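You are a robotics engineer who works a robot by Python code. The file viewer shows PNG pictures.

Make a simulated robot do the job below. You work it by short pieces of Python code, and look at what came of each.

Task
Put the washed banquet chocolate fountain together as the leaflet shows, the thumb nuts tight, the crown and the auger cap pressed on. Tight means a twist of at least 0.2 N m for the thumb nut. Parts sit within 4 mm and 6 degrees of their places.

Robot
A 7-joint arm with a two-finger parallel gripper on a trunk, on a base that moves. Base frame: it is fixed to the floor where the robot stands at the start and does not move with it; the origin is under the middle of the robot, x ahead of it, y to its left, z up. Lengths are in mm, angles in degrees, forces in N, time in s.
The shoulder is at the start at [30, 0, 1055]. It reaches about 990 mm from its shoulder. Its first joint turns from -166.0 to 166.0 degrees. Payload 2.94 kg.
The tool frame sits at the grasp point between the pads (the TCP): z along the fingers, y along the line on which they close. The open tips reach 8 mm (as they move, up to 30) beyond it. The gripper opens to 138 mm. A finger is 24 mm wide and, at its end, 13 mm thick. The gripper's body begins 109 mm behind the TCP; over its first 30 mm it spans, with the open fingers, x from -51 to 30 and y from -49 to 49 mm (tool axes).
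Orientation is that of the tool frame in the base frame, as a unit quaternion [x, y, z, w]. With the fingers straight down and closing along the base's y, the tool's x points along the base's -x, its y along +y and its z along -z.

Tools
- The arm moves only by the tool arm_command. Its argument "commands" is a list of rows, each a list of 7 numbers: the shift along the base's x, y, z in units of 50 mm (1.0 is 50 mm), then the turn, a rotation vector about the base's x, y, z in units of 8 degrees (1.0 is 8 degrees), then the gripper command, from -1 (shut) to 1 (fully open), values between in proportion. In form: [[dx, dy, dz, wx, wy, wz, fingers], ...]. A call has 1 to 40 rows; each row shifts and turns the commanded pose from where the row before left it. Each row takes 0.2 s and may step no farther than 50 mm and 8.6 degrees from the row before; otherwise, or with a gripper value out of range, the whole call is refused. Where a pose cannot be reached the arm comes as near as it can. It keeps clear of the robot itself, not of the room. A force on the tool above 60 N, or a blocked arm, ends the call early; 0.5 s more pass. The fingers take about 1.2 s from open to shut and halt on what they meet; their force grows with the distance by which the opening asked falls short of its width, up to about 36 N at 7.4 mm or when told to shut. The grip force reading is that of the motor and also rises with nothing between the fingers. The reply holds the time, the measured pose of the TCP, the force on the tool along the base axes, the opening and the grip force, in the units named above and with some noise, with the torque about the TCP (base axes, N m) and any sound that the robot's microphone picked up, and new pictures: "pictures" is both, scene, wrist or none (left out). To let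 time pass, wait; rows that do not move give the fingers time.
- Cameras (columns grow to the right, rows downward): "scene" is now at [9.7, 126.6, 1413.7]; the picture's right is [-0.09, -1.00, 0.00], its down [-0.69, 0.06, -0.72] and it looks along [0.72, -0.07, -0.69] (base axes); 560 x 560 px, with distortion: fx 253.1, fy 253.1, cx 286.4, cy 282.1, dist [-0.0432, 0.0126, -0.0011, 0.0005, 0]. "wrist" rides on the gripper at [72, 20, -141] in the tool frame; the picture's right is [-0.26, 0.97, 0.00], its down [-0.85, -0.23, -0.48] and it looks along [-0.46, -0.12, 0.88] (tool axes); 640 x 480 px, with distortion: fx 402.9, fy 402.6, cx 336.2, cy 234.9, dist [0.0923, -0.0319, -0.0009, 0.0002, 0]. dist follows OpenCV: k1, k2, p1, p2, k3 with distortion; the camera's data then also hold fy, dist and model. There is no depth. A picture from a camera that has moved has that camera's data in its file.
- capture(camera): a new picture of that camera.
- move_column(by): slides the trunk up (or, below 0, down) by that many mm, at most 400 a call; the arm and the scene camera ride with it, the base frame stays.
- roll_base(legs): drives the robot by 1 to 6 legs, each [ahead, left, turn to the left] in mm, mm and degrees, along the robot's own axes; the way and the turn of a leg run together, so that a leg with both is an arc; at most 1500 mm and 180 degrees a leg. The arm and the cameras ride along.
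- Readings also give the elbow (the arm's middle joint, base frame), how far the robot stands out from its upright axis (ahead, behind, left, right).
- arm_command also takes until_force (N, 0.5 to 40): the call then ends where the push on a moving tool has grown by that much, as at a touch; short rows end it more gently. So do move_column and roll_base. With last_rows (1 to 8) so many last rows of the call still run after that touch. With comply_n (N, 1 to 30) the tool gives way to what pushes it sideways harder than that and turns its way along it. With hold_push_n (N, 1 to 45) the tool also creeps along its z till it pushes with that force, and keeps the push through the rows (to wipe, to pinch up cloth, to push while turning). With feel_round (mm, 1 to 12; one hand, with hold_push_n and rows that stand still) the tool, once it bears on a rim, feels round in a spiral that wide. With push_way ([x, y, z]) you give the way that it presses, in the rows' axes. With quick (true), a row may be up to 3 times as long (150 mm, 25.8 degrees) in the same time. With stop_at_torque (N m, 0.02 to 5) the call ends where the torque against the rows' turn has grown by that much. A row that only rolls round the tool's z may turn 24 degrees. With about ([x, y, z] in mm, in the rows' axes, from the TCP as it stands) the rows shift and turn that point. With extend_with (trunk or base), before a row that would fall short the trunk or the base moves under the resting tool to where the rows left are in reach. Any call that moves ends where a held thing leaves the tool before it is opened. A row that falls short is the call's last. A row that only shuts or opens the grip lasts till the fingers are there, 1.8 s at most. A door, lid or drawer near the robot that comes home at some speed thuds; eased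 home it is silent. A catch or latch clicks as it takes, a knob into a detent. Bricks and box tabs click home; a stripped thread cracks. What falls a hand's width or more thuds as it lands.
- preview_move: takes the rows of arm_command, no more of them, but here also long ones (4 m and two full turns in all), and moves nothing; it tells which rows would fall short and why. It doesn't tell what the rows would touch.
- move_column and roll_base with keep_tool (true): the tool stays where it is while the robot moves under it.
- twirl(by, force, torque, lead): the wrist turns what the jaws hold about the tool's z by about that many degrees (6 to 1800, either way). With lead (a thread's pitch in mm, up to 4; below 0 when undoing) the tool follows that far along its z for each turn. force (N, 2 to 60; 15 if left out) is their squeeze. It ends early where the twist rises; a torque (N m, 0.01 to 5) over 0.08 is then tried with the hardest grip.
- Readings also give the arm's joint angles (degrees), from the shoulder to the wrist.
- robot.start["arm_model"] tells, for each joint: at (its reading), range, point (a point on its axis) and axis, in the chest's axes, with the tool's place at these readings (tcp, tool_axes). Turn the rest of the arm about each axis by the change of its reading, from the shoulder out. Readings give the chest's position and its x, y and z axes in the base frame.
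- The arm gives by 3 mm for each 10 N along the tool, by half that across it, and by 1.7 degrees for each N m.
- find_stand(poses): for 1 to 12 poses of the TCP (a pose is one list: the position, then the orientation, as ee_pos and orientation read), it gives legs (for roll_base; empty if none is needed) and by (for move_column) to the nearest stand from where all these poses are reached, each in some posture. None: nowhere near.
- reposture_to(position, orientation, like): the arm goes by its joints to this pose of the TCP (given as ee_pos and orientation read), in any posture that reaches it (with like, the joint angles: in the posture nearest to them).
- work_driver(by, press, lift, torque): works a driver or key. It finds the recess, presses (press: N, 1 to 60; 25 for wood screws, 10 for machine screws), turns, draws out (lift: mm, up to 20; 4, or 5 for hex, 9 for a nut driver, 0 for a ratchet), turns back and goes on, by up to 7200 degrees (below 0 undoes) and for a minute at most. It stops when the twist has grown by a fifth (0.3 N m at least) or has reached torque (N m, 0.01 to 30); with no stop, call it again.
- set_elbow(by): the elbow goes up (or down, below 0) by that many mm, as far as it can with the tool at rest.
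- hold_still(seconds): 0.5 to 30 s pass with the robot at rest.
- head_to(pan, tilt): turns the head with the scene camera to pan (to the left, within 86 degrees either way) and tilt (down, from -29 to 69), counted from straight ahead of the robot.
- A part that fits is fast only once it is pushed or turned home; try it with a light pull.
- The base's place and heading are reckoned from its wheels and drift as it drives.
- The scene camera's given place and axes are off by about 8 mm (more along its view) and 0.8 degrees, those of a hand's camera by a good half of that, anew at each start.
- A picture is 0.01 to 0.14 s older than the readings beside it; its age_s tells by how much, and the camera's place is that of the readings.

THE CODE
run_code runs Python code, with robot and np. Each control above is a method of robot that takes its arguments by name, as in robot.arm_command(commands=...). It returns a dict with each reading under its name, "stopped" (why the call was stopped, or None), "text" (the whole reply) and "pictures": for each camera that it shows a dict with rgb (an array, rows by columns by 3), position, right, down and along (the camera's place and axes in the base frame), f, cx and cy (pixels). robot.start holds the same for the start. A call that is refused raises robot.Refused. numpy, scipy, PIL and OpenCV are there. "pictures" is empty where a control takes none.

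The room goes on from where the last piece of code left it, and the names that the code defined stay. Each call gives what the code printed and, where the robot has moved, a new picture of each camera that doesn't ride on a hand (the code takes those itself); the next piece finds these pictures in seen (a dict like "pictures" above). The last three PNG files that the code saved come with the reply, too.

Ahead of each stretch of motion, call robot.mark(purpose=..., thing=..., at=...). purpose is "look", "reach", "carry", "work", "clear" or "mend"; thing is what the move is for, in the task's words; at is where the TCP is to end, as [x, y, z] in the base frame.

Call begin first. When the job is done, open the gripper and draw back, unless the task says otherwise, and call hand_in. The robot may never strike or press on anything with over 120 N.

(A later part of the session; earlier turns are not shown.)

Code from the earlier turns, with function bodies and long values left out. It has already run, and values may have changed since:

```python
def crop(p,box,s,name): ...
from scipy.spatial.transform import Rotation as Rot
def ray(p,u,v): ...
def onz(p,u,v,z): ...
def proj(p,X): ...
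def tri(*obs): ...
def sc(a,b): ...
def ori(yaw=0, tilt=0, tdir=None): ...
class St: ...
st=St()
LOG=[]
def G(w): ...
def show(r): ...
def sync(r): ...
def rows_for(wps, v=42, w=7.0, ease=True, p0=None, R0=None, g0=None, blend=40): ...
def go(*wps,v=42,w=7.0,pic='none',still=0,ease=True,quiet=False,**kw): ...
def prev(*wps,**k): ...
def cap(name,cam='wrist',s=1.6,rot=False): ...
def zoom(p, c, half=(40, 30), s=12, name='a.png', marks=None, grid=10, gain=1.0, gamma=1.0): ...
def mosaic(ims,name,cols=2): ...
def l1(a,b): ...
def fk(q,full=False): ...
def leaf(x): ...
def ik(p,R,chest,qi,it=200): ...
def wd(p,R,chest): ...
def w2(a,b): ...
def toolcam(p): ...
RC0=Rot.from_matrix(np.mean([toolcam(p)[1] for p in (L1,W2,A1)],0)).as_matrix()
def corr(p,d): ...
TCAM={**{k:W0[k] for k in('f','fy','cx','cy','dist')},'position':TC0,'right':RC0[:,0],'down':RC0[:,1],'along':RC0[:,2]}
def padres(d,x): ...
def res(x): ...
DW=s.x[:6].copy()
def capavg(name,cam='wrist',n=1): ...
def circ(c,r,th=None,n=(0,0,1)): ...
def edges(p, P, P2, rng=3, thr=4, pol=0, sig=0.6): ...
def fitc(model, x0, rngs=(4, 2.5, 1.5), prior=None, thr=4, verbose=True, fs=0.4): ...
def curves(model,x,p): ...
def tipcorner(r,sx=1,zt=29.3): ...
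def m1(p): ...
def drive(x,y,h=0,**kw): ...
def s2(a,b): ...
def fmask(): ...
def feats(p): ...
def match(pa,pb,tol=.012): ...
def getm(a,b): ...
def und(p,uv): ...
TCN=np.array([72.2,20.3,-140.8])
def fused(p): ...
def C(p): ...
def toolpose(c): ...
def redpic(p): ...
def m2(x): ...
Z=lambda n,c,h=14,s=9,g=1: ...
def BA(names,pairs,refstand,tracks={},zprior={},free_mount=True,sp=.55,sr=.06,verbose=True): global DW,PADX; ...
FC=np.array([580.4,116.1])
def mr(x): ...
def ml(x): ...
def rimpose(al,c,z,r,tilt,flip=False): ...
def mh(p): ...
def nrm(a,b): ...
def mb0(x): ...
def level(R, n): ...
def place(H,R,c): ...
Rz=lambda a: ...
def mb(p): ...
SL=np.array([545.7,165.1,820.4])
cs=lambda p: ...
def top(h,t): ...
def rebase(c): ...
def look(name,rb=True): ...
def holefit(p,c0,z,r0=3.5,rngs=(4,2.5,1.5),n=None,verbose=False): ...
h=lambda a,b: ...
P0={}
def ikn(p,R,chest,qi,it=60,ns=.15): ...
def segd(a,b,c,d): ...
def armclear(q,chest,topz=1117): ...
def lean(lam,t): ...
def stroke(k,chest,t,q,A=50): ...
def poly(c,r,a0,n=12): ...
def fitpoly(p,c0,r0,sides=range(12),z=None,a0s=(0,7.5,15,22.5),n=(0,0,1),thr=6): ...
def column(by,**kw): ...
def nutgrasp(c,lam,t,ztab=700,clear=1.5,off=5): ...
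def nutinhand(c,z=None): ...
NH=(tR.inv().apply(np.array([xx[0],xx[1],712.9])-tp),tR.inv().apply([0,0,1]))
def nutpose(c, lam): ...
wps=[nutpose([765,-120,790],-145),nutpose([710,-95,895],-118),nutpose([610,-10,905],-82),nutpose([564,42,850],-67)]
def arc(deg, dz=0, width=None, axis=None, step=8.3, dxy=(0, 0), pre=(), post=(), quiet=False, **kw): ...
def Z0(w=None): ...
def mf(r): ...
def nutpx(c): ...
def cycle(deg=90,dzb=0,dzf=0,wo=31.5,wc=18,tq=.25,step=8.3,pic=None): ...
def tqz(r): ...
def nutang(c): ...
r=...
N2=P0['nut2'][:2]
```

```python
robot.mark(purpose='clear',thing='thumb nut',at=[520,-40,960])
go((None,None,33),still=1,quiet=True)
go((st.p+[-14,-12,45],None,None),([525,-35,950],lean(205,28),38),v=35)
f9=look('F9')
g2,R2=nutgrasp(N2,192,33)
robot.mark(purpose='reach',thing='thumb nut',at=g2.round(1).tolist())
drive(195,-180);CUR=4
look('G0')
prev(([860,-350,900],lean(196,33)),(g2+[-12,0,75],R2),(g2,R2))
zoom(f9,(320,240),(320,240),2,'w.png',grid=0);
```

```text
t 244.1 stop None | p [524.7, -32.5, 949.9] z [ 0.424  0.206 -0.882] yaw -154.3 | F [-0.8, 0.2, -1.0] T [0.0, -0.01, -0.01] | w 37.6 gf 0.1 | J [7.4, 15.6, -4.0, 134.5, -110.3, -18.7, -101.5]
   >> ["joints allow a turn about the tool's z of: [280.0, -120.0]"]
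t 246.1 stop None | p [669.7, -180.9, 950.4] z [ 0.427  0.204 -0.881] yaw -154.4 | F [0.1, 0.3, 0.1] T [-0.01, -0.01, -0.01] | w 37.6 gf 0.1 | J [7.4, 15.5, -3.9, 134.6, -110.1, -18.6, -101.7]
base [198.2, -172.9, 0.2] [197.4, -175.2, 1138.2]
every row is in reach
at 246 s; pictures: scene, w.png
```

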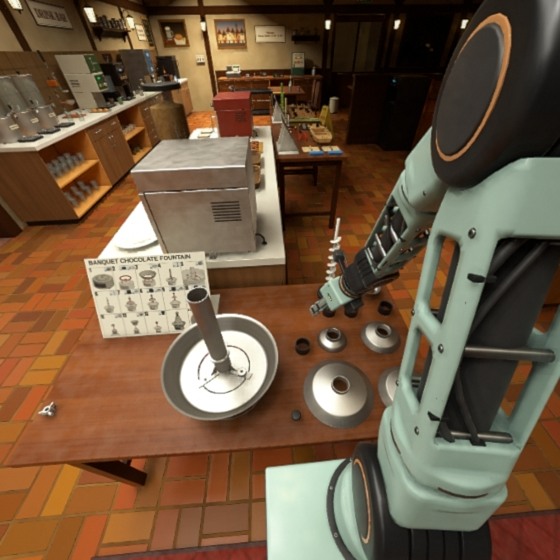

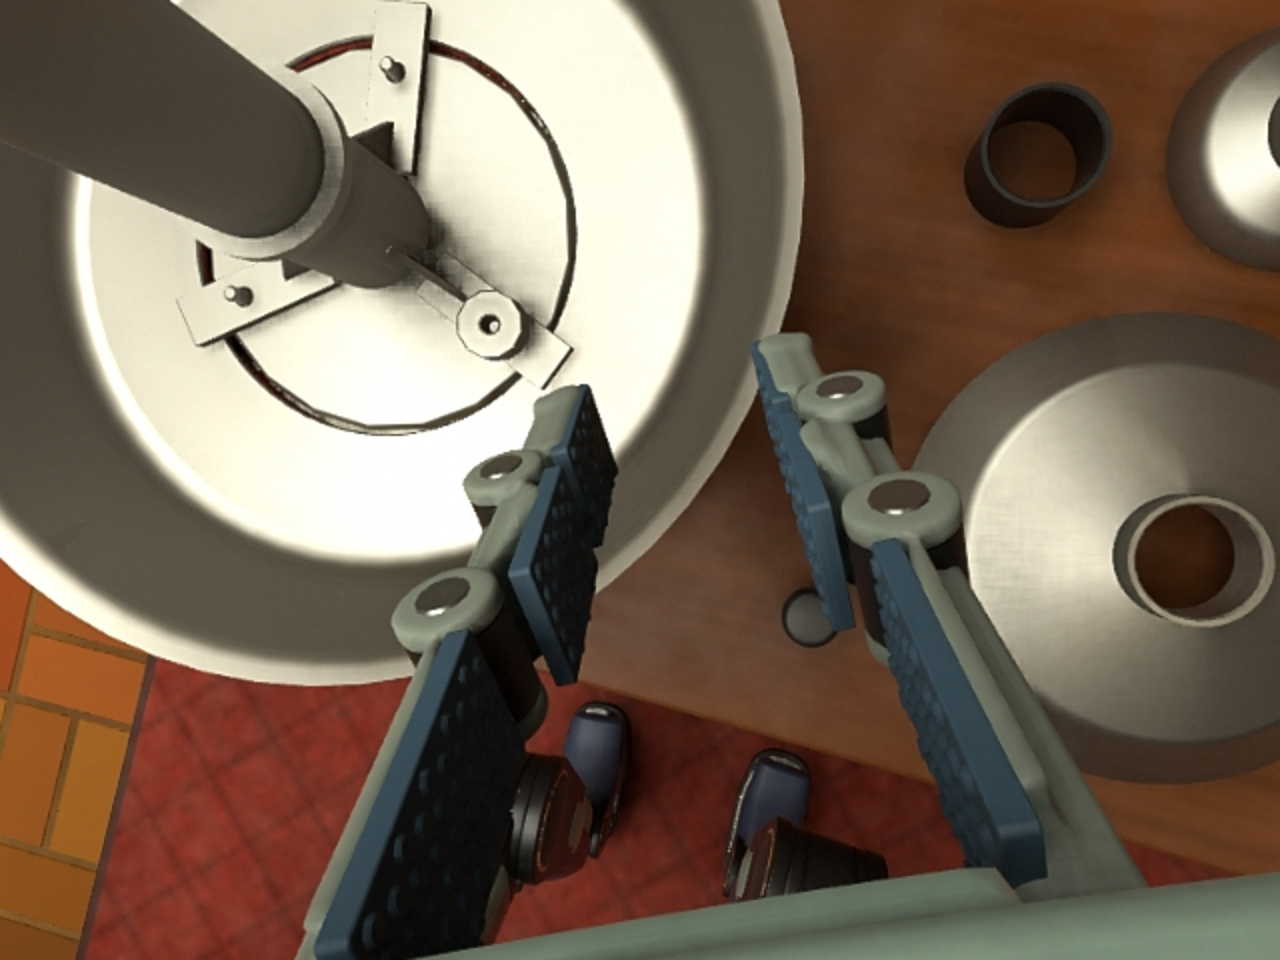

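```python
go(([850,-385,890],lean(196,33),36),(g2+[-12,-6,70],R2,34),still=2)
g1=look('G1')
c=proj(g1,[*N2,712.5])[0]
zoom(g1,(320,240),(320,240),2,'w.png',marks=[c],grid=0);print(c)
x,e,n=fitpoly(g1,[*N2,712.9],12);print(x,e,n)
```

```text
t 249.0 stop None | p [958.2, -369.2, 803.9] z [ 0.531  0.117 -0.839] yaw -168.0 | F [0.4, 0.8, -0.1] T [0.03, 0.01, 0.0] | w 34.1 gf 0.0 | J [12.9, 69.3, -16.3, 63.8, -115.4, -32.9, -78.4]
   >> ['mean force: [0.11, -0.26, -0.29]', "joints allow a turn about the tool's z of: [250.0, -120.0]"]
[348.35700068 208.39022263]
[ 981.64231711 -360.6243608    12.12890824    4.13065147] 0.09014081271707258 60
at 249 s; pictures: scene, w.png
```

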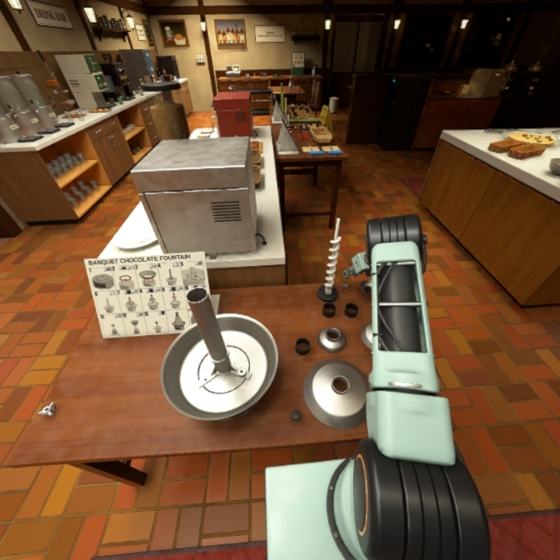

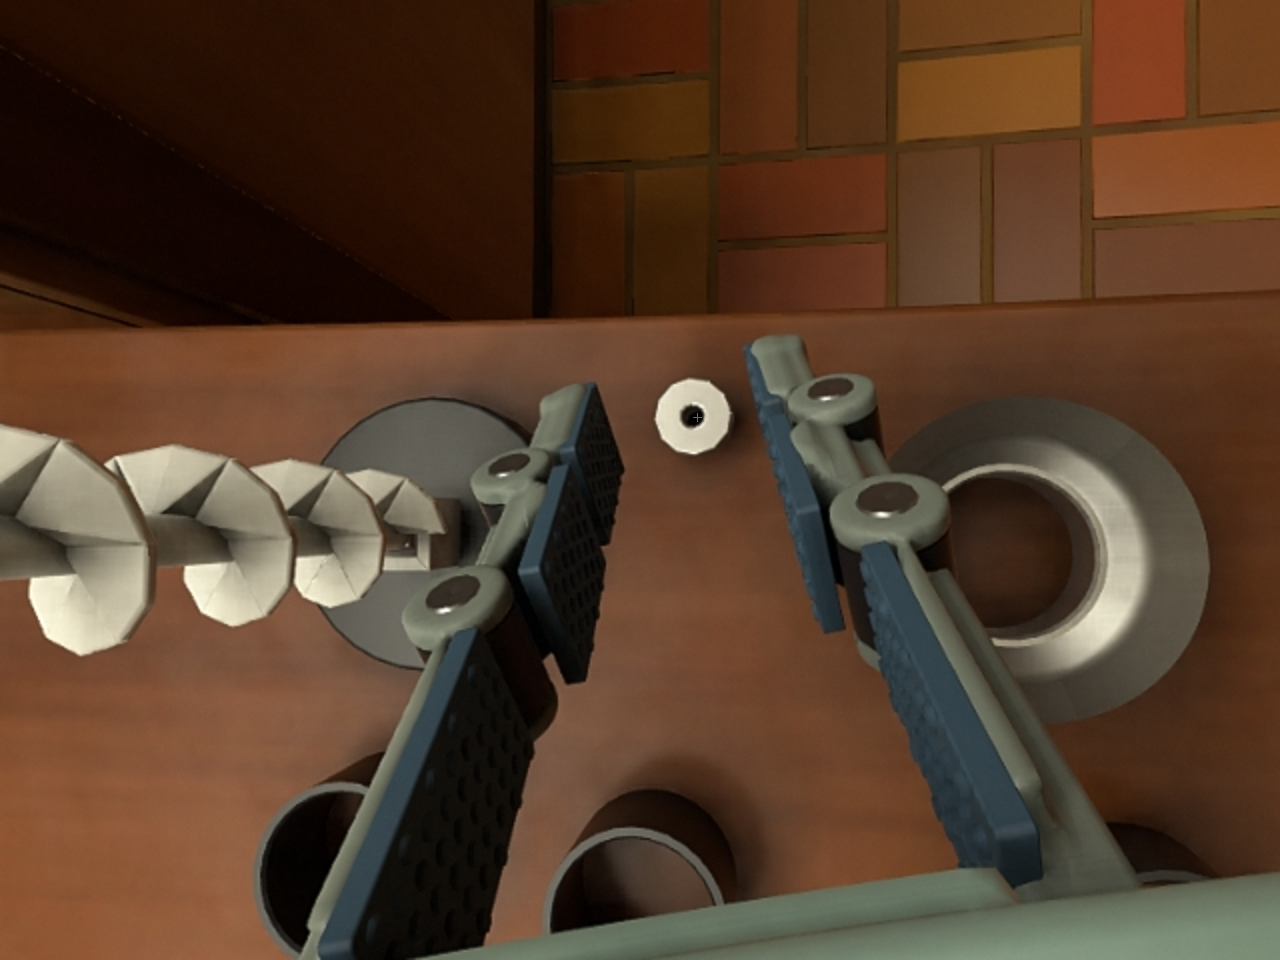

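```python
T=corr(TCAM,DW)
def onx(u,v,x): o,d=ray(T,u,v);return (o+d*(x-o[0])/d[0]).round(1)
print('knuckle1 outer',onx(437,198,12),'centre',onx(415,194,14),'knuckle2 outer',onx(474,254,12),'centre',onx(443,249,14),'tip outer',onx(402,170,12))
xc=fitc(lambda x:[(g1,[x[0],x[1],736.6],x[2],np.r_[-170:50:6])],[936.5,-451,43.4],rngs=(5,3,1.5))
zoom(g1,(510,280),(100,90),6,'a.png',marks=[proj(g1,circ([xc[0],xc[1],736.6],xc[2]))]);
zoom(g1,(120,265),(120,80),5,'b.png');
```

```text
knuckle1 outer [ 12.   37.6 -12.1] centre [14.  30.8 -8.9] knuckle2 outer [ 12.   39.  -50.7] centre [ 14.   31.7 -48.2] tip outer [12.  30.2 22.8]
fit [ 938.58 -451.44   42.81] n [32] med 0.06 rms 0.09
at 249 s; pictures: a.png, b.png
```

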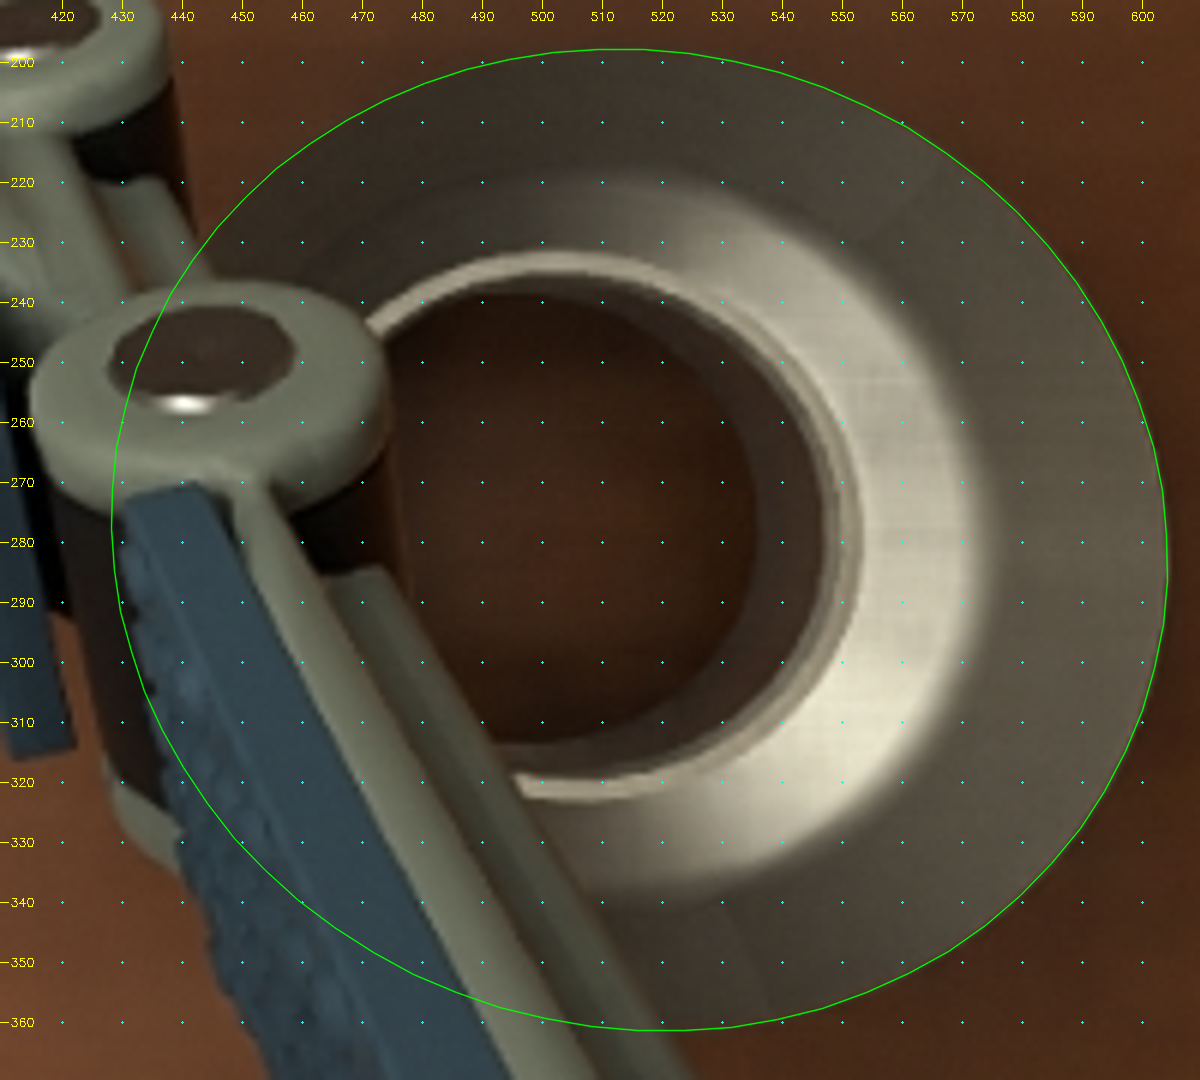

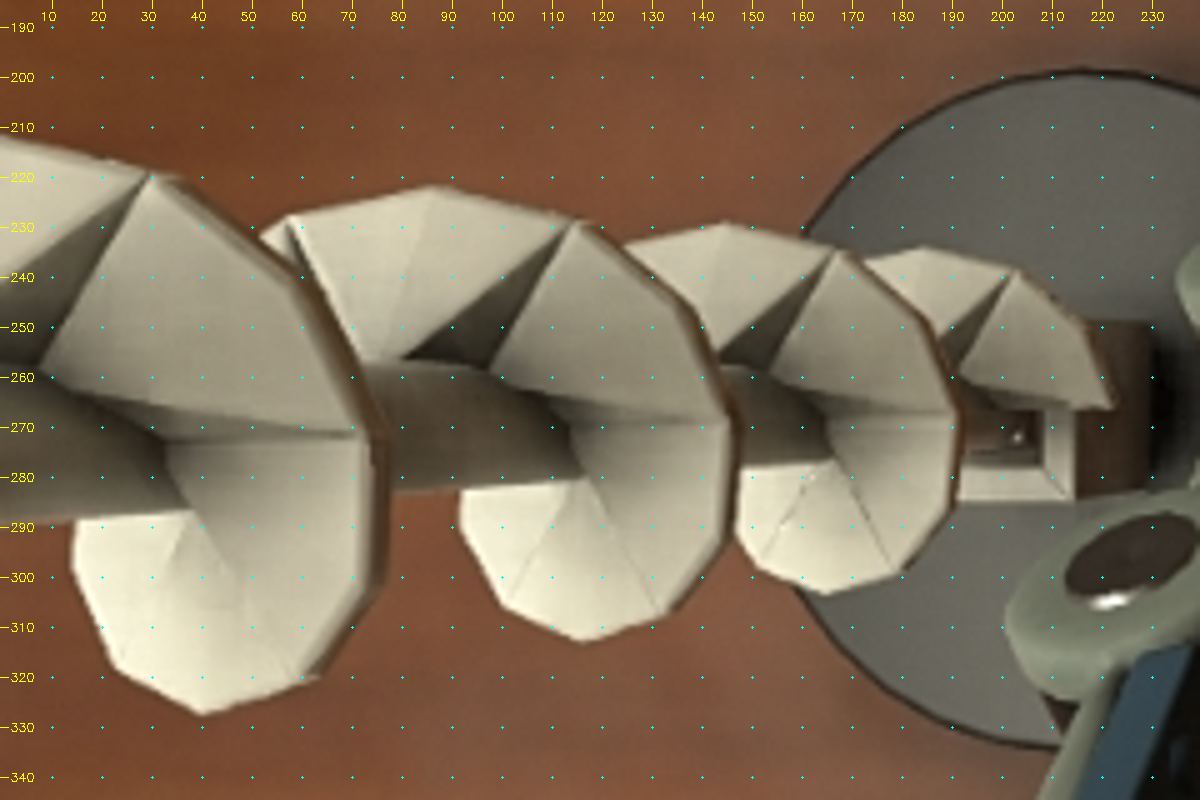

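```python
g2,R2=nutgrasp(x[:2],199.1,33,clear=2.4,off=4.5);xn=x.copy()
go((g2+[-2,-1,25],R2,32),(g2,R2,31),v=16,still=1)
g2_=look('G2');print(st.p-g2)
r=go((None,None,17),still=2)
g3=look('G3',False)
xx,e,n=fitpoly(g3,[*xn[:2],712.9],12.03);print(xx,e,n)
tp,tR=toolpose(g3)
zt_=712.9+(xx[2]/12.04-1)*185;xx,e,n=fitpoly(g3,[*xn[:2],zt_],12.03);print(xx,zt_)
NH=(tR.inv().apply(np.array([xx[0],xx[1],zt_])-tp),tR.inv().apply([0,0,1]));print(NH);R0=tR;LAM0=199.1
def nutpose(c,lam):
    R=level(Rz(lam-LAM0)*R0,NH[1]);return np.array(c,float)-R.apply(NH[0]),R
if 22<r['gripper_width']<27:
    robot.mark(purpose='carry',thing='thumb nut',at=nutpose([*SL[:2],835],171)[0].round(1).tolist())
    go(nutpose([975,-364,775],197),nutpose([840,-380,890],195),nutpose([700,-230,960],195),still=1)
g4=look('G4')
zoom(g4,(320,240),(320,240),2,'w.png',grid=0);
```

```text
t 251.1 stop None | p [969.7, -365.8, 734.4] z [ 0.52   0.177 -0.836] yaw -161.0 | F [-0.1, -0.3, -0.4] T [0.03, -0.02, -0.01] | w 31.0 gf 0.0 | J [15.6, 81.4, -14.8, 50.0, -115.9, -35.9, -83.0]
   >> ["joints allow a turn about the tool's z of: [250.0, -110.0]"]
[-0.7823819  -1.80561465  0.23470994]
t 252.3 stop None | p [969.7, -365.8, 734.4] z [ 0.52   0.177 -0.836] yaw -161.0 | F [-0.2, 1.1, -0.5] T [0.0, 0.01, 0.03] | w 23.0 gf 27.8 | J [15.6, 81.4, -14.8, 50.0, -115.9, -35.9, -83.0]
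   >> ['mean force: [-0.15, 0.07, 0.45]', "joints allow a turn about the tool's z of: [250.0, -110.0]"]
[ 981.63383791 -361.82056815   12.03310351   -4.60355796] 0.278644206230992 60
[ 981.64556073 -361.8054149    12.04011535   -4.60238978] 712.794032377367
(array([-2.06083622, -0.38078002, 24.47300618]), array([ 5.48894081e-01,  5.84132907e-04, -8.35891707e-01]))
t 255.3 stop None | p [689.0, -232.6, 982.5] z [ 0.533  0.136 -0.835] yaw -165.0 | F [-1.0, 0.3, 0.2] T [0.0, 0.0, 0.01] | w 23.0 gf 27.2 | J [12.0, 12.4, -5.3, 134.4, -101.7, -18.0, -104.8]
   >> ["joints allow a turn about the tool's z of: [280.0, -70.0]"]
at 255 s; pictures: scene, w.png
```

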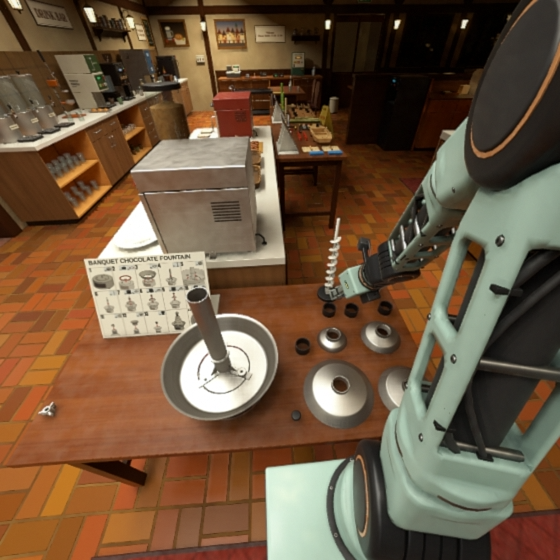

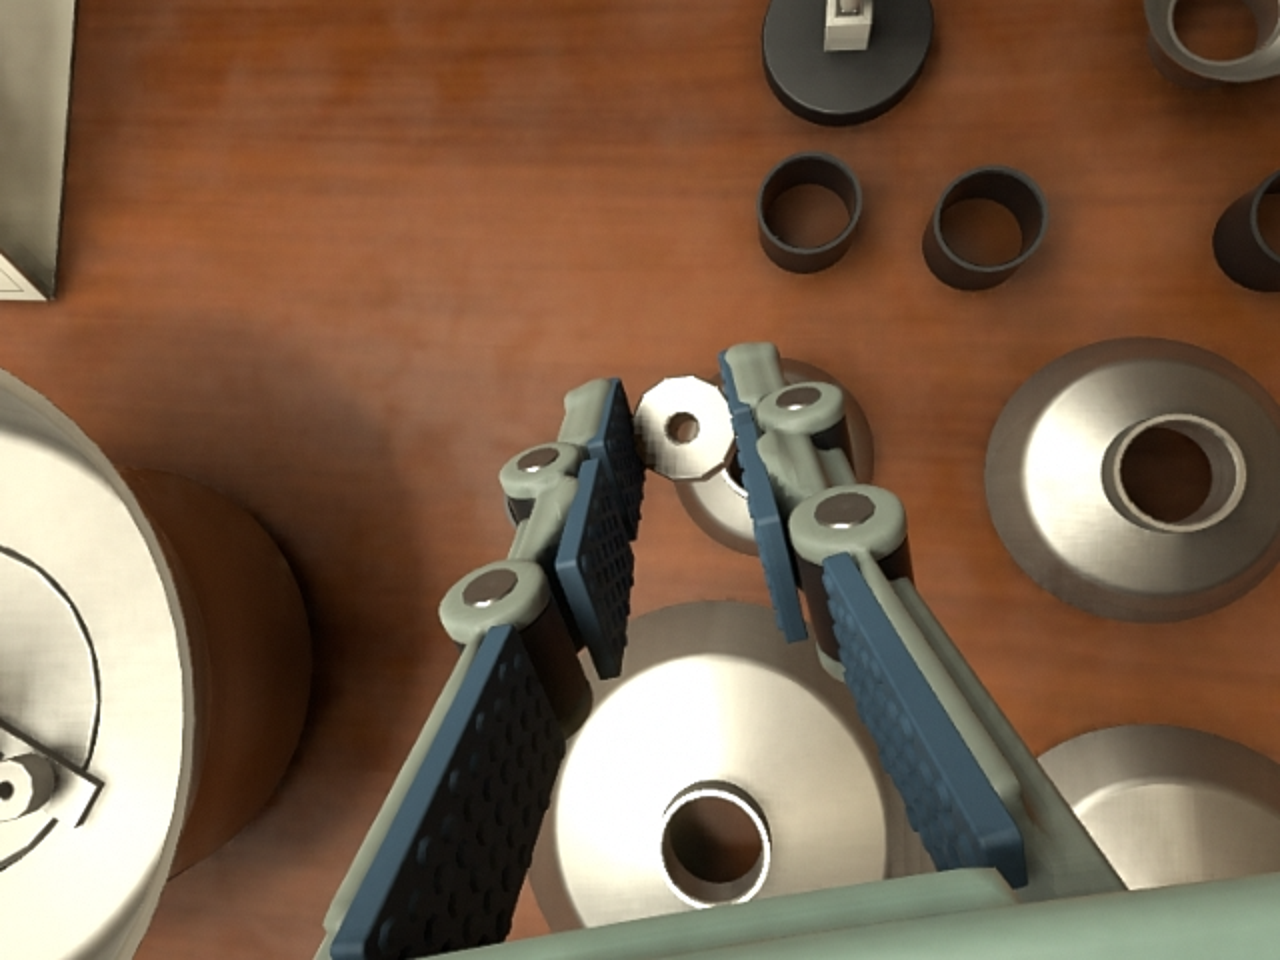

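```python
def boxpts(x,y,z,n=4):
    g=np.array(np.meshgrid(np.linspace(*x,n),np.linspace(*y,n),np.linspace(*z,n))).reshape(3,-1).T;return g
def handpts(w=30):
    P=[boxpts((-51,30),(-50,50),(-178,-109),6)]
    for s in(-1,1):
        P.append(boxpts((-12,12),(s*w/2,s*(w/2+13)),(0,30)));P.append(boxpts((-15,15),(s*w/2,s*(w/2+22)),(-55,0)))
        for t in np.linspace(0,1,4): P.append(boxpts((-14,14),(s*((w/2+3)*(1-t)+20*t),s*((w/2+22)*(1-t)+45*t)),(-55-54*t,-55-54*t),3))
    cb=boxpts((-17,17),(-17,17),(-34,2),3);P.append(TCN+cb@RC0.T)
    for z in(-190,-215,-240,-272,-310): P.append(np.c_[circ([0,0,0],48 if z>-230 else 60,np.r_[0:360:20])[:,:2],np.full(18,z)])
    return np.concatenate(P)
OBS={'tube':(*FC,22,800,1117),'collar':(*FC,27,883,889)}
def clear(p,R,w=30,obs=None,bowl=True):
    X=p+handpts(w)@(R.as_matrix() if hasattr(R,'as_matrix') else R).T;out={}
    for k,(cx,cy,r,z0,z1) in (OBS if obs is None else obs).items():
        dr=np.linalg.norm(X[:,:2]-[cx,cy],axis=1)-r;dz=np.maximum(X[:,2]-z1,z0-X[:,2])
        out[k]=float(np.min(np.where((dr>0)&(dz>0),np.hypot(dr,dz),np.maximum(dr,dz))))
    if bowl:
        rr=np.linalg.norm(X[:,:2]-FC,axis=1);zs=np.interp(rr,[0,125,160,165,400],[812,812,862,862,300]);out['bowl']=float((X[:,2]-zs).min())
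    return out
def jpath(qa,qb,ch,n=15,w=25,**k):
    m={}
    for s in np.linspace(0,1,n):
        q=np.array(qa)*(1-s)+np.array(qb)*s;p,R=fk(q);c=clear(p+ch,R,w,**k);c['arm']=armclear(q,ch)
        for kk,v in c.items(): m[kk]=min(m.get(kk,1e9),round(v))
    return m
ch=np.array(st.r['chest position'])+[0,0,90];qa=np.array(st.r['joint angles'])
for qb in ([-70,24,0,143,-85,18,-45],[-66,27,0,144,-85,25,-45],[-62,30,0,144,-85,30,-45],[-62,32,0,144,-100,25,-30]):
    p,R=fk(qb);print(qb,(p+ch).round(0),R[:,2].round(2),R[:,1].round(2),jpath(qa,qb,ch))
print(stroke('L',ch,33,(-50,53,5,123,-123,33,-11),A=46))
```

```text
[-70, 24, 0, 143, -85, 18, -45] [423. 116. 956.] [ 0.35  0.07 -0.93] [ 0.3  -0.95  0.04] {'tube': 8, 'collar': 65, 'bowl': 61, 'arm': 116}
[-66, 27, 0, 144, -85, 25, -45] [459.  62. 948.] [ 0.43 -0.07 -0.9 ] [ 0.2  -0.96  0.18] {'tube': 36, 'collar': 57, 'bowl': 85, 'arm': 112}
[-62, 30, 0, 144, -85, 30, -45] [485.  20. 943.] [ 0.46 -0.19 -0.87] [ 0.11 -0.96  0.27] {'tube': 51, 'collar': 72, 'bowl': 61, 'arm': 106}
[-62, 32, 0, 144, -100, 25, -30] [476.  50. 924.] [ 0.43 -0.07 -0.9 ] [ 0.16 -0.97  0.16] {'tube': 47, 'collar': 52, 'bowl': 67, 'arm': 102}
('err 0 clr 70', [-65.0, 54.0, 2.0, 117.0, -92.0, 33.0, -16.0], [-55.0, 72.0, 0.0, 67.0, -14.0, 73.0, -16.0], 'margin', 29, 4)
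at 255 s; pictures: none, as the robot has not moved
```

```python
def repost(qb):
    ch=np.array(st.r['chest position']);Ra=np.array(st.r['chest axes']).T
    p,R=fk(qb);p=Ra@p+ch;R=Rot.from_matrix(Ra@R)
    r=robot.reposture_to(position=p.tolist(),orientation=R.as_quat().tolist(),like=[float(v) for v in qb]);LOG.append(r);show(r);sync(r);return r
def cpath(wps,w=25,**k):
    rows,_,_,_=rows_for(wps,v=15,w=4,ease=False);p=st.p.copy();R=st.R;m={}
    for r in rows:
        p=p+np.array(r[:3])*50;R=Rot.from_rotvec(np.radians(np.array(r[3:6])*8))*R
        for kk,v in clear(p,R,w,**k).items(): m[kk]=min(m.get(kk,1e9),round(v))
    return m
column(88)
repost([-62,32,0,144,-100,25,-30])
look('G5')
wps=[nutpose([492,150,895],171),nutpose([525,168,850],171)]
print(cpath(wps));prev(*wps,nutpose([*SL[:2],830],171),nutpose([*SL[:2],826],125),nutpose([*SL[:2],826],79))
```

```text
t 256.9 stop None | p [688.7, -233.1, 1068.6] z [ 0.53   0.139 -0.836] yaw -164.9 | F [0.1, -1.0, -0.8] T [0.01, -0.04, 0.0] | w 23.0 gf 27.8 | J [12.9, 12.6, -4.4, 134.2, -101.7, -17.9, -105.0]
[196.4, -175.8, 1226.7] [-447.0, 7.0]
Traceback (most recent call last):
  File "code80", line 13, in <module>
    repost([-62,32,0,144,-100,25,-30])
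    ~~~~~~^^^^^^^^^^^^^^^^^^^^^^^^^^^^
  File "code80", line 5, in repost
    r=robot.reposture_to(position=p.tolist(),orientation=R.as_quat().tolist(),like=[float(v) for v in qb]);LOG.append(r);show(r);sync(r);return r
Refused: it found no way there; nothing moved
at 257 s; pictures: scene
```

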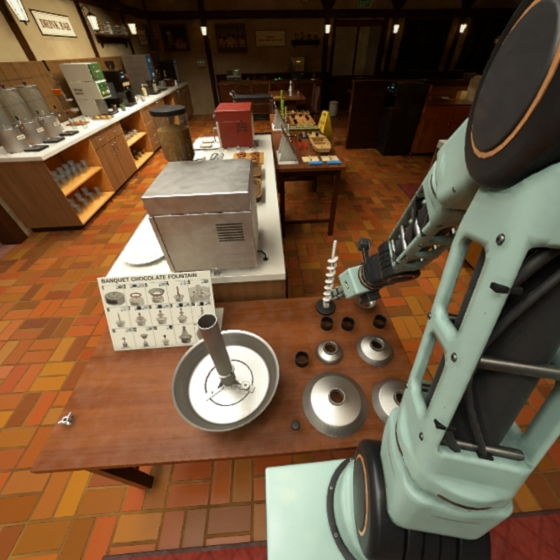

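```python
look('G5')
def lean2(yaw,lam,t): return ori(yaw,t,lam+180)
for mid in ([([620,-170,1000],lean2(185,150,20)),([520,-40,950],lean2(175,130,22)),([480,80,930],lean2(171,150,25))],
            [([620,-170,1000],lean2(190,190,20)),([520,-40,950],lean2(180,180,12)),([475,80,930],lean2(171,170,15))]):
    wps=mid+[nutpose([495,160,895],171),nutpose([525,168,850],171)]
    print(cpath(wps))
    rows,_,_,_=rows_for(wps+[nutpose([*SL[:2],830],171),nutpose([*SL[:2],826],125),nutpose([*SL[:2],826],79)],v=45,w=8,ease=False)
    r=robot.preview_move(commands=rows);print(len(rows),{k:v for k,v in r.items()})
```

```text
{'tube': 29, 'collar': 35, 'bowl': 28}
25 {'stopped': None, 'text': "would fall short: row 10 (row 10: the arm would meet the robot's body; short by 43.0 mm and 4.0 degrees; another posture of the arm reaches the last pose; with extend_with the robot looks for a place from which the rows are in reach)", 'would fall short': "row 10 (row 10: the arm would meet the robot's body; short by 43.0 mm and 4.0 degrees; another posture of the arm reaches the last pose; with extend_with the robot looks for a place from which the rows are in reach)", 'pictures': {}}
{'tube': 29, 'collar': 35, 'bowl': 28}
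25 {'stopped': None, 'text': "would fall short: row 11 (row 11: the arm would meet the robot's body; short by 32.0 mm and 7.0 degrees; another posture of the arm reaches the last pose; with extend_with the robot looks for a place from which the rows are in reach)", 'would fall short': "row 11 (row 11: the arm would meet the robot's body; short by 32.0 mm and 7.0 degrees; another posture of the arm reaches the last pose; with extend_with the robot looks for a place from which the rows are in reach)", 'pictures': {}}
at 257 s; pictures: scene
```

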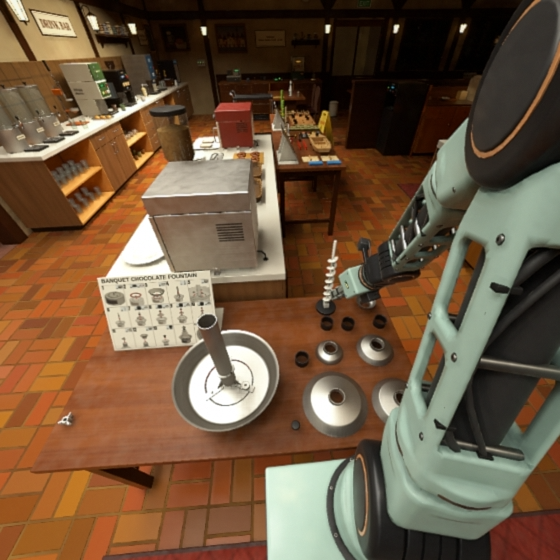

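```python
drive(90,-20);CUR=5
look('H0')
ch=np.array(st.r['chest position']);qa=np.array(st.r['joint angles'])
def jwps(qs,n=4):
    ch=np.array(st.r['chest position']);Ra=np.array(st.r['chest axes']).T;out=[]
    for a,b in zip(qs[:-1],qs[1:]):
        for s in np.linspace(0,1,n+1)[1:]:
            p,R=fk(np.array(a)*(1-s)+np.array(b)*s);out.append((Ra@p+ch,Rot.from_matrix(Ra@R)))
    return out
q1,e=ikn(*nutpose([492,150,895],171),ch,(-45,45,2,130,-110,30,-20));print(q1.round(0),e)
qm=[-20,26,0,141,-105,5,-60]
print(jpath(qa,qm,ch),jpath(qm,q1,ch),fk(qm)[0]+ch)
wps=jwps([qa,qm,q1])+[nutpose([525,168,850],171)]
rows,_,_,_=rows_for(wps+[nutpose([*SL[:2],830],171),nutpose([*SL[:2],826],125),nutpose([*SL[:2],826],79)],v=42,w=8,ease=False)
print(len(rows),robot.preview_move(commands=rows)['text'],cpath(wps))
```

```text
t 259.0 stop None | p [579.7, -81.5, 1068.0] z [ 0.531  0.137 -0.836] yaw -165.2 | F [0.4, -1.1, -0.1] T [0.04, 0.03, -0.03] | w 23.0 gf 27.2 | J [12.8, 12.6, -4.4, 134.3, -101.7, -17.9, -104.9]
base [86.9, -18.9, -0.2] [87.3, -21.8, 1226.7]
[ -41.   37.    2.  141. -125.   33.   -4.] 5.161771936224269e-13
{'tube': 41, 'collar': 63, 'bowl': 93, 'arm': 124} {'tube': 40, 'collar': 51, 'bowl': 72, 'arm': 126} [470.49778588  82.27585054 939.32277666]
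23 every row is in reach {'tube': 29, 'collar': 35, 'bowl': 28}
at 259 s; pictures: scene
```

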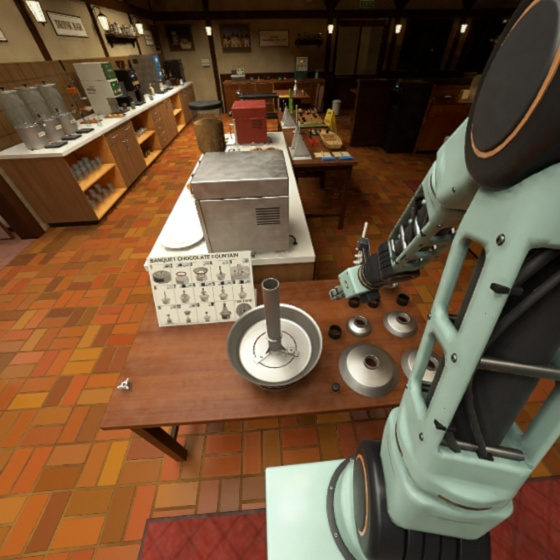

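```python
go(*wps,v=30,w=6,still=2)
h1=look('H1')
c=proj(h1,SL)[0];print(c,st.R.apply(NH[1]))
zoom(h1,(337,190),(70,70),8,'w.png',marks=[c],gamma=1.3);
```

```text
t 262.7 stop None | p [511.9, 168.4, 871.8] z [ 0.541 -0.084 -0.837] yaw 170.8 | F [-1.0, -0.1, -0.2] T [0.01, -0.01, 0.03] | w 23.0 gf 27.9 | J [-18.5, 50.2, 22.9, 132.0, -123.7, 46.5, -17.4]
   >> ['mean force: [0.16, -0.25, -0.71]', "joints allow a turn about the tool's z of: [250.0, -220.0]"]
[337.82968151 181.42663981] [ 3.53066745e-04 -3.54185407e-03  9.99993665e-01]
at 263 s; pictures: scene, w.png
```

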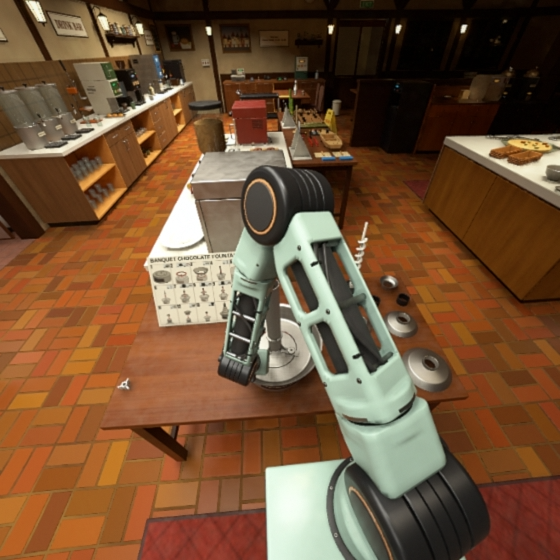

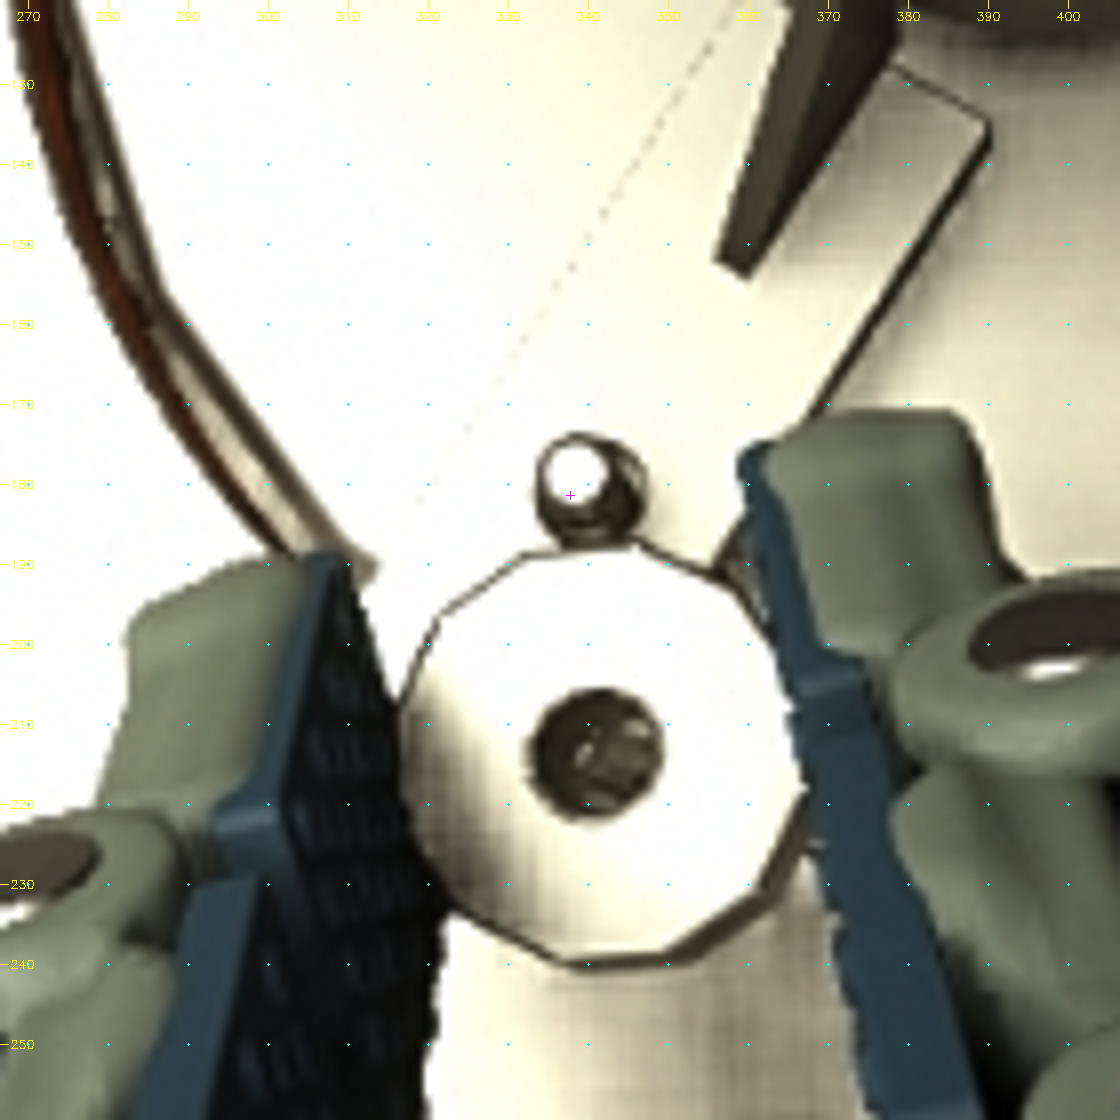

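```python
Sx=onz(h1,338.6,178.7,820.4);print(Sx)
go(nutpose([*Sx[:2],842],171),nutpose([*Sx[:2],836],171),v=10,still=2)
h2=look('H2');nt=st.p+st.R.apply(NH[0]);print(nt,st.R.apply(NH[1]))
zoom(h2,(341,212),(32,32),16,'w.png',marks=[proj(h2,[Sx,[nt[0],nt[1],820.4],nt])],grid=5,gamma=.8);
```

```text
[546.90750492 164.17407352 820.4       ]
t 264.2 stop None | p [535.4, 166.6, 856.7] z [ 0.548 -0.092 -0.832] yaw 170.8 | F [-0.6, -0.8, 0.4] T [-0.03, 0.02, -0.03] | w 23.0 gf 27.3 | J [-18.1, 52.9, 21.1, 128.0, -124.7, 45.6, -19.3]
   >> ['mean force: [0.1, 0.02, -0.78]', "joints allow a turn about the tool's z of: [250.0, -210.0]"]
[547.4314955  165.2859735  836.15831495] [-0.00480987  0.00600682  0.99997039]
at 264 s; pictures: scene, w.png
```

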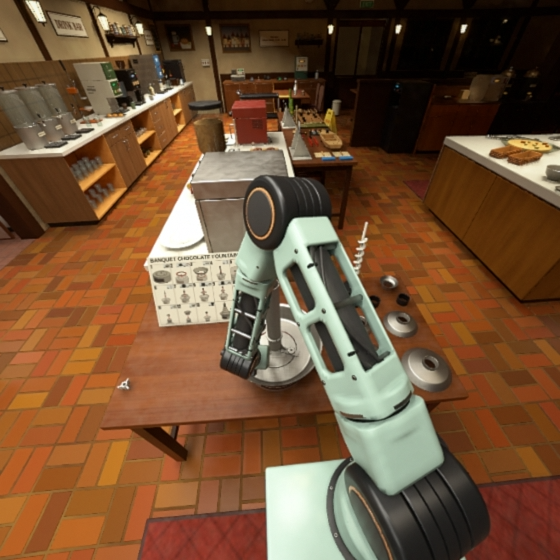

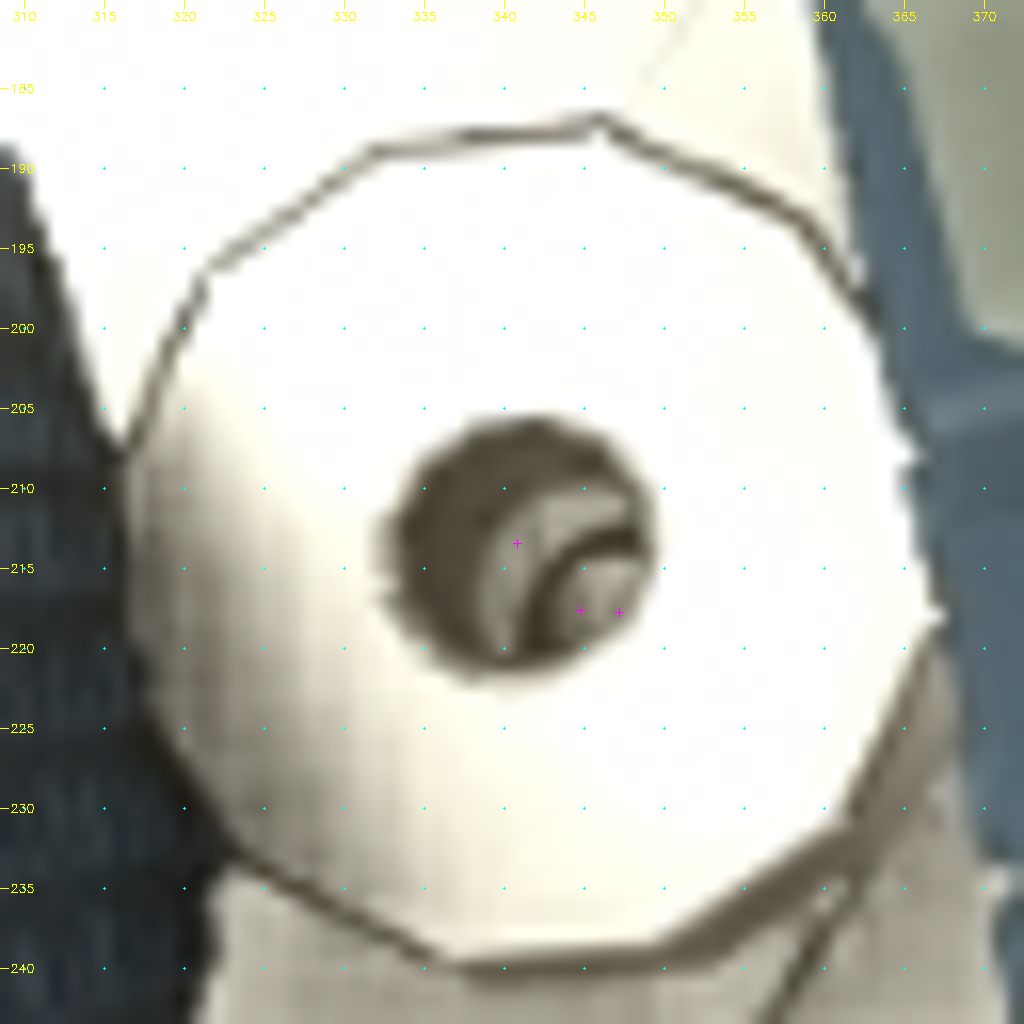

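```python
Sx=onz(h2,347.2,218.3,820.4);d=Sx[:2]-nt[:2];print(d)
w=nutpose([*Sx[:2],nt[2]-1],171)
r=go(w,(w[0]+[0,0,-11],),v=1.5,ease=False,until_force=3)
h3=look('H3');nt=st.p+st.R.apply(NH[0]);print(nt,st.R.apply(NH[1]))
if 829<nt[2]<832:
    robot.mark(purpose='work',thing='thumb nut',at=nutpose([*Sx[:2],829],80)[0].round(1).tolist())
    go((st.p+[0,0,-1.0],),ease=False,still=1)
    r=arc(-91,-0.4,step=6,post=[Z0(),Z0(),Z0()],stop_at_torque=.25)
h4=look('H4',False)
mosaic([zoom(h3,(341,212),(32,32),10,None,grid=5,gamma=.8),zoom(h4,(341,212),(32,32),10,None,grid=5,gamma=.8)],'w.png')
```

```text
[-0.77073572 -0.99055619]
t 266.0 stop stopped in row 6: the force on the tool changed by as much as was asked; the commanded pose now lies on the row's line, as far along as the tool got | p [535.4, 166.0, 852.3] z [ 0.541 -0.084 -0.837] yaw 170.8 | F [0.8, -0.3, 1.0] T [-0.01, 0.0, 0.0] | w 23.0 gf 21.7 | J [-17.4, 53.6, 21.1, 127.9, -126.2, 45.3, -18.4]
   >> ["joints allow a turn about the tool's z of: [250.0, -210.0]", "stopped in row 6: the force on the tool changed by as much as was asked; the commanded pose now lies on the row's line, as far along as the tool got"]
[547.32462054 165.06641961 830.98841385] [ 0.0023215  -0.00601119  0.99997924]
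t 266.5 stop None | p [535.4, 166.0, 852.3] z [ 0.541 -0.084 -0.837] yaw 170.8 | F [-1.4, -0.4, 2.9] T [0.03, 0.0, 0.01] | w 23.0 gf 21.4 | J [-17.4, 53.7, 21.1, 127.9, -126.3, 45.3, -18.4]
   >> ["joints allow a turn about the tool's z of: [250.0, -210.0]"]
t 270.6 stop None | p [546.6, 175.2, 851.8] z [-0.097 -0.542 -0.835] yaw 80.1 | F [-0.9, -3.2, -0.2] T [-0.02, 0.05, 0.0] | w 23.0 gf 21.5 | J [-19.6, 69.6, 27.4, 79.0, -50.4, 73.9, -12.1]
   >> ['mean force: [-0.82, -1.86, 0.74]', "joints allow a turn about the tool's z of: [250.0, -170.0]"]
at 271 s; pictures: scene, w.png
```

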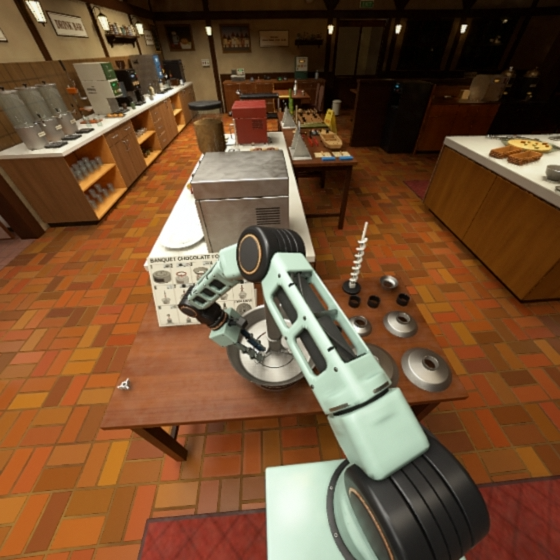

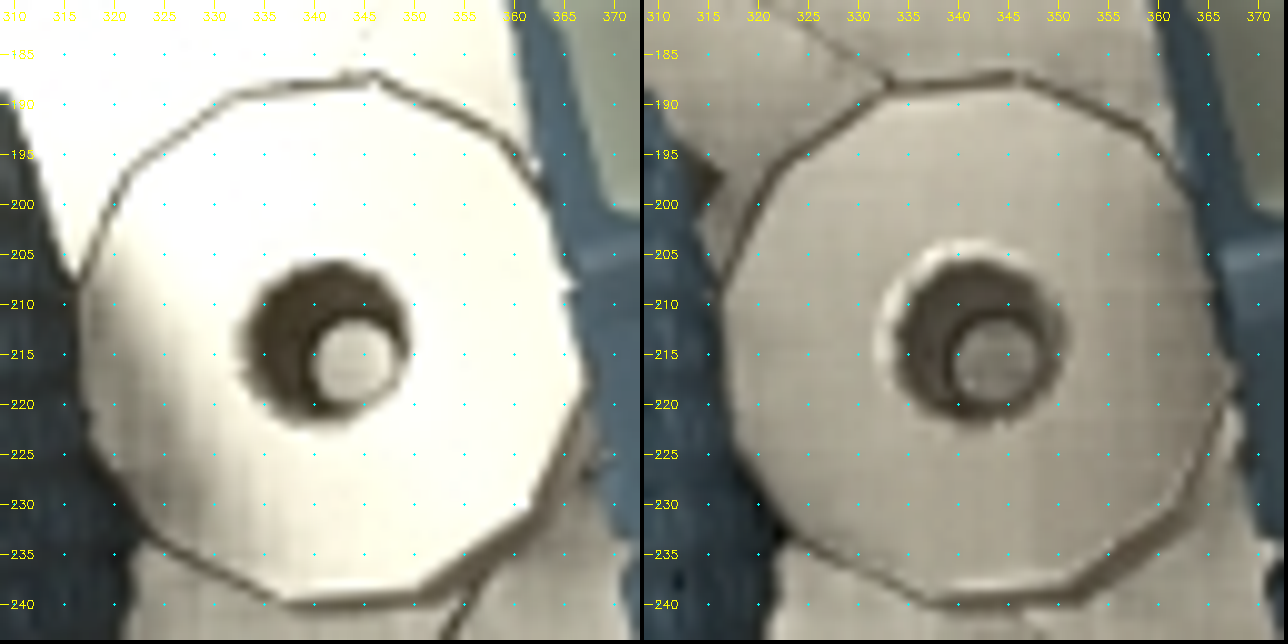

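```python
NST=1
for i in range(8):
    r=cycle(dzb=0.5 if i==0 else 0,dzf=-0.35,wo=31,wc=17,tq=.33);NST+=1
    if r['stopped']: break
h5=look('H5',False);print(nutpx(h5))
mosaic([zoom(h5,(341,212),(32,32),10,None,grid=5,gamma=.8),zoom(h5,(341,190),(106,106),3,None,grid=50)],'w.png')
```

```text
t 278.1 | grip w 23.0 24.6 F [ 0.6   2.38 -0.24] z 851.1 | end w 23.0 F [-1.01 -3.27  0.17] T [0.01, 0.24, 0.02] z 852.2   []
t 285.6 | grip w 23.0 25.0 F [-0.36 -0.21  0.14] z 851.1 | end w 23.0 F [-0.79  2.65  0.05] T [0.09, 0.17, -0.02] z 851.3   []
t 293.1 | grip w 23.0 24.4 F [ 0.13  1.44 -0.09] z 850.7 | end w 23.0 F [-1.5  -0.41  0.18] T [0.03, 0.23, -0.01] z 850.8   []
t 300.8 | grip w 23.0 24.7 F [0.13 0.61 0.14] z 850.7 | end w 23.0 F [-0.3   0.37 -0.02] T [0.07, 0.22, -0.02] z 851.0   []
t 308.3 | grip w 23.0 24.3 F [ 0.25 -0.41 -0.2 ] z 850.2 | end w 23.0 F [-0.86  0.22 -0.04] T [0.06, 0.2, -0.05] z 849.6   []
t 315.8 | grip w 23.0 24.3 F [0.31 0.46 0.22] z 850.7 | end w 23.0 F [-1.86  1.08 -0.09] T [0.02, 0.14, -0.02] z 851.7   []
t 323.2 | grip w 23.0 24.6 F [0.95 1.8  0.09] z 850.1 | end w 23.0 F [-0.5  -2.7   0.19] T [-0.01, 0.14, -0.05] z 850.0   []
t 330.7 | grip w 23.0 24.8 F [ 0.39 -0.32  0.04] z 850.5 | end w 23.0 F [-0.03 -0.11 -0.02] T [0.04, 0.16, -0.04] z 850.4   []
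(array([-0.36, -0.01]), np.float64(11.89), np.float64(27.0))
at 331 s; pictures: scene, w.png
```

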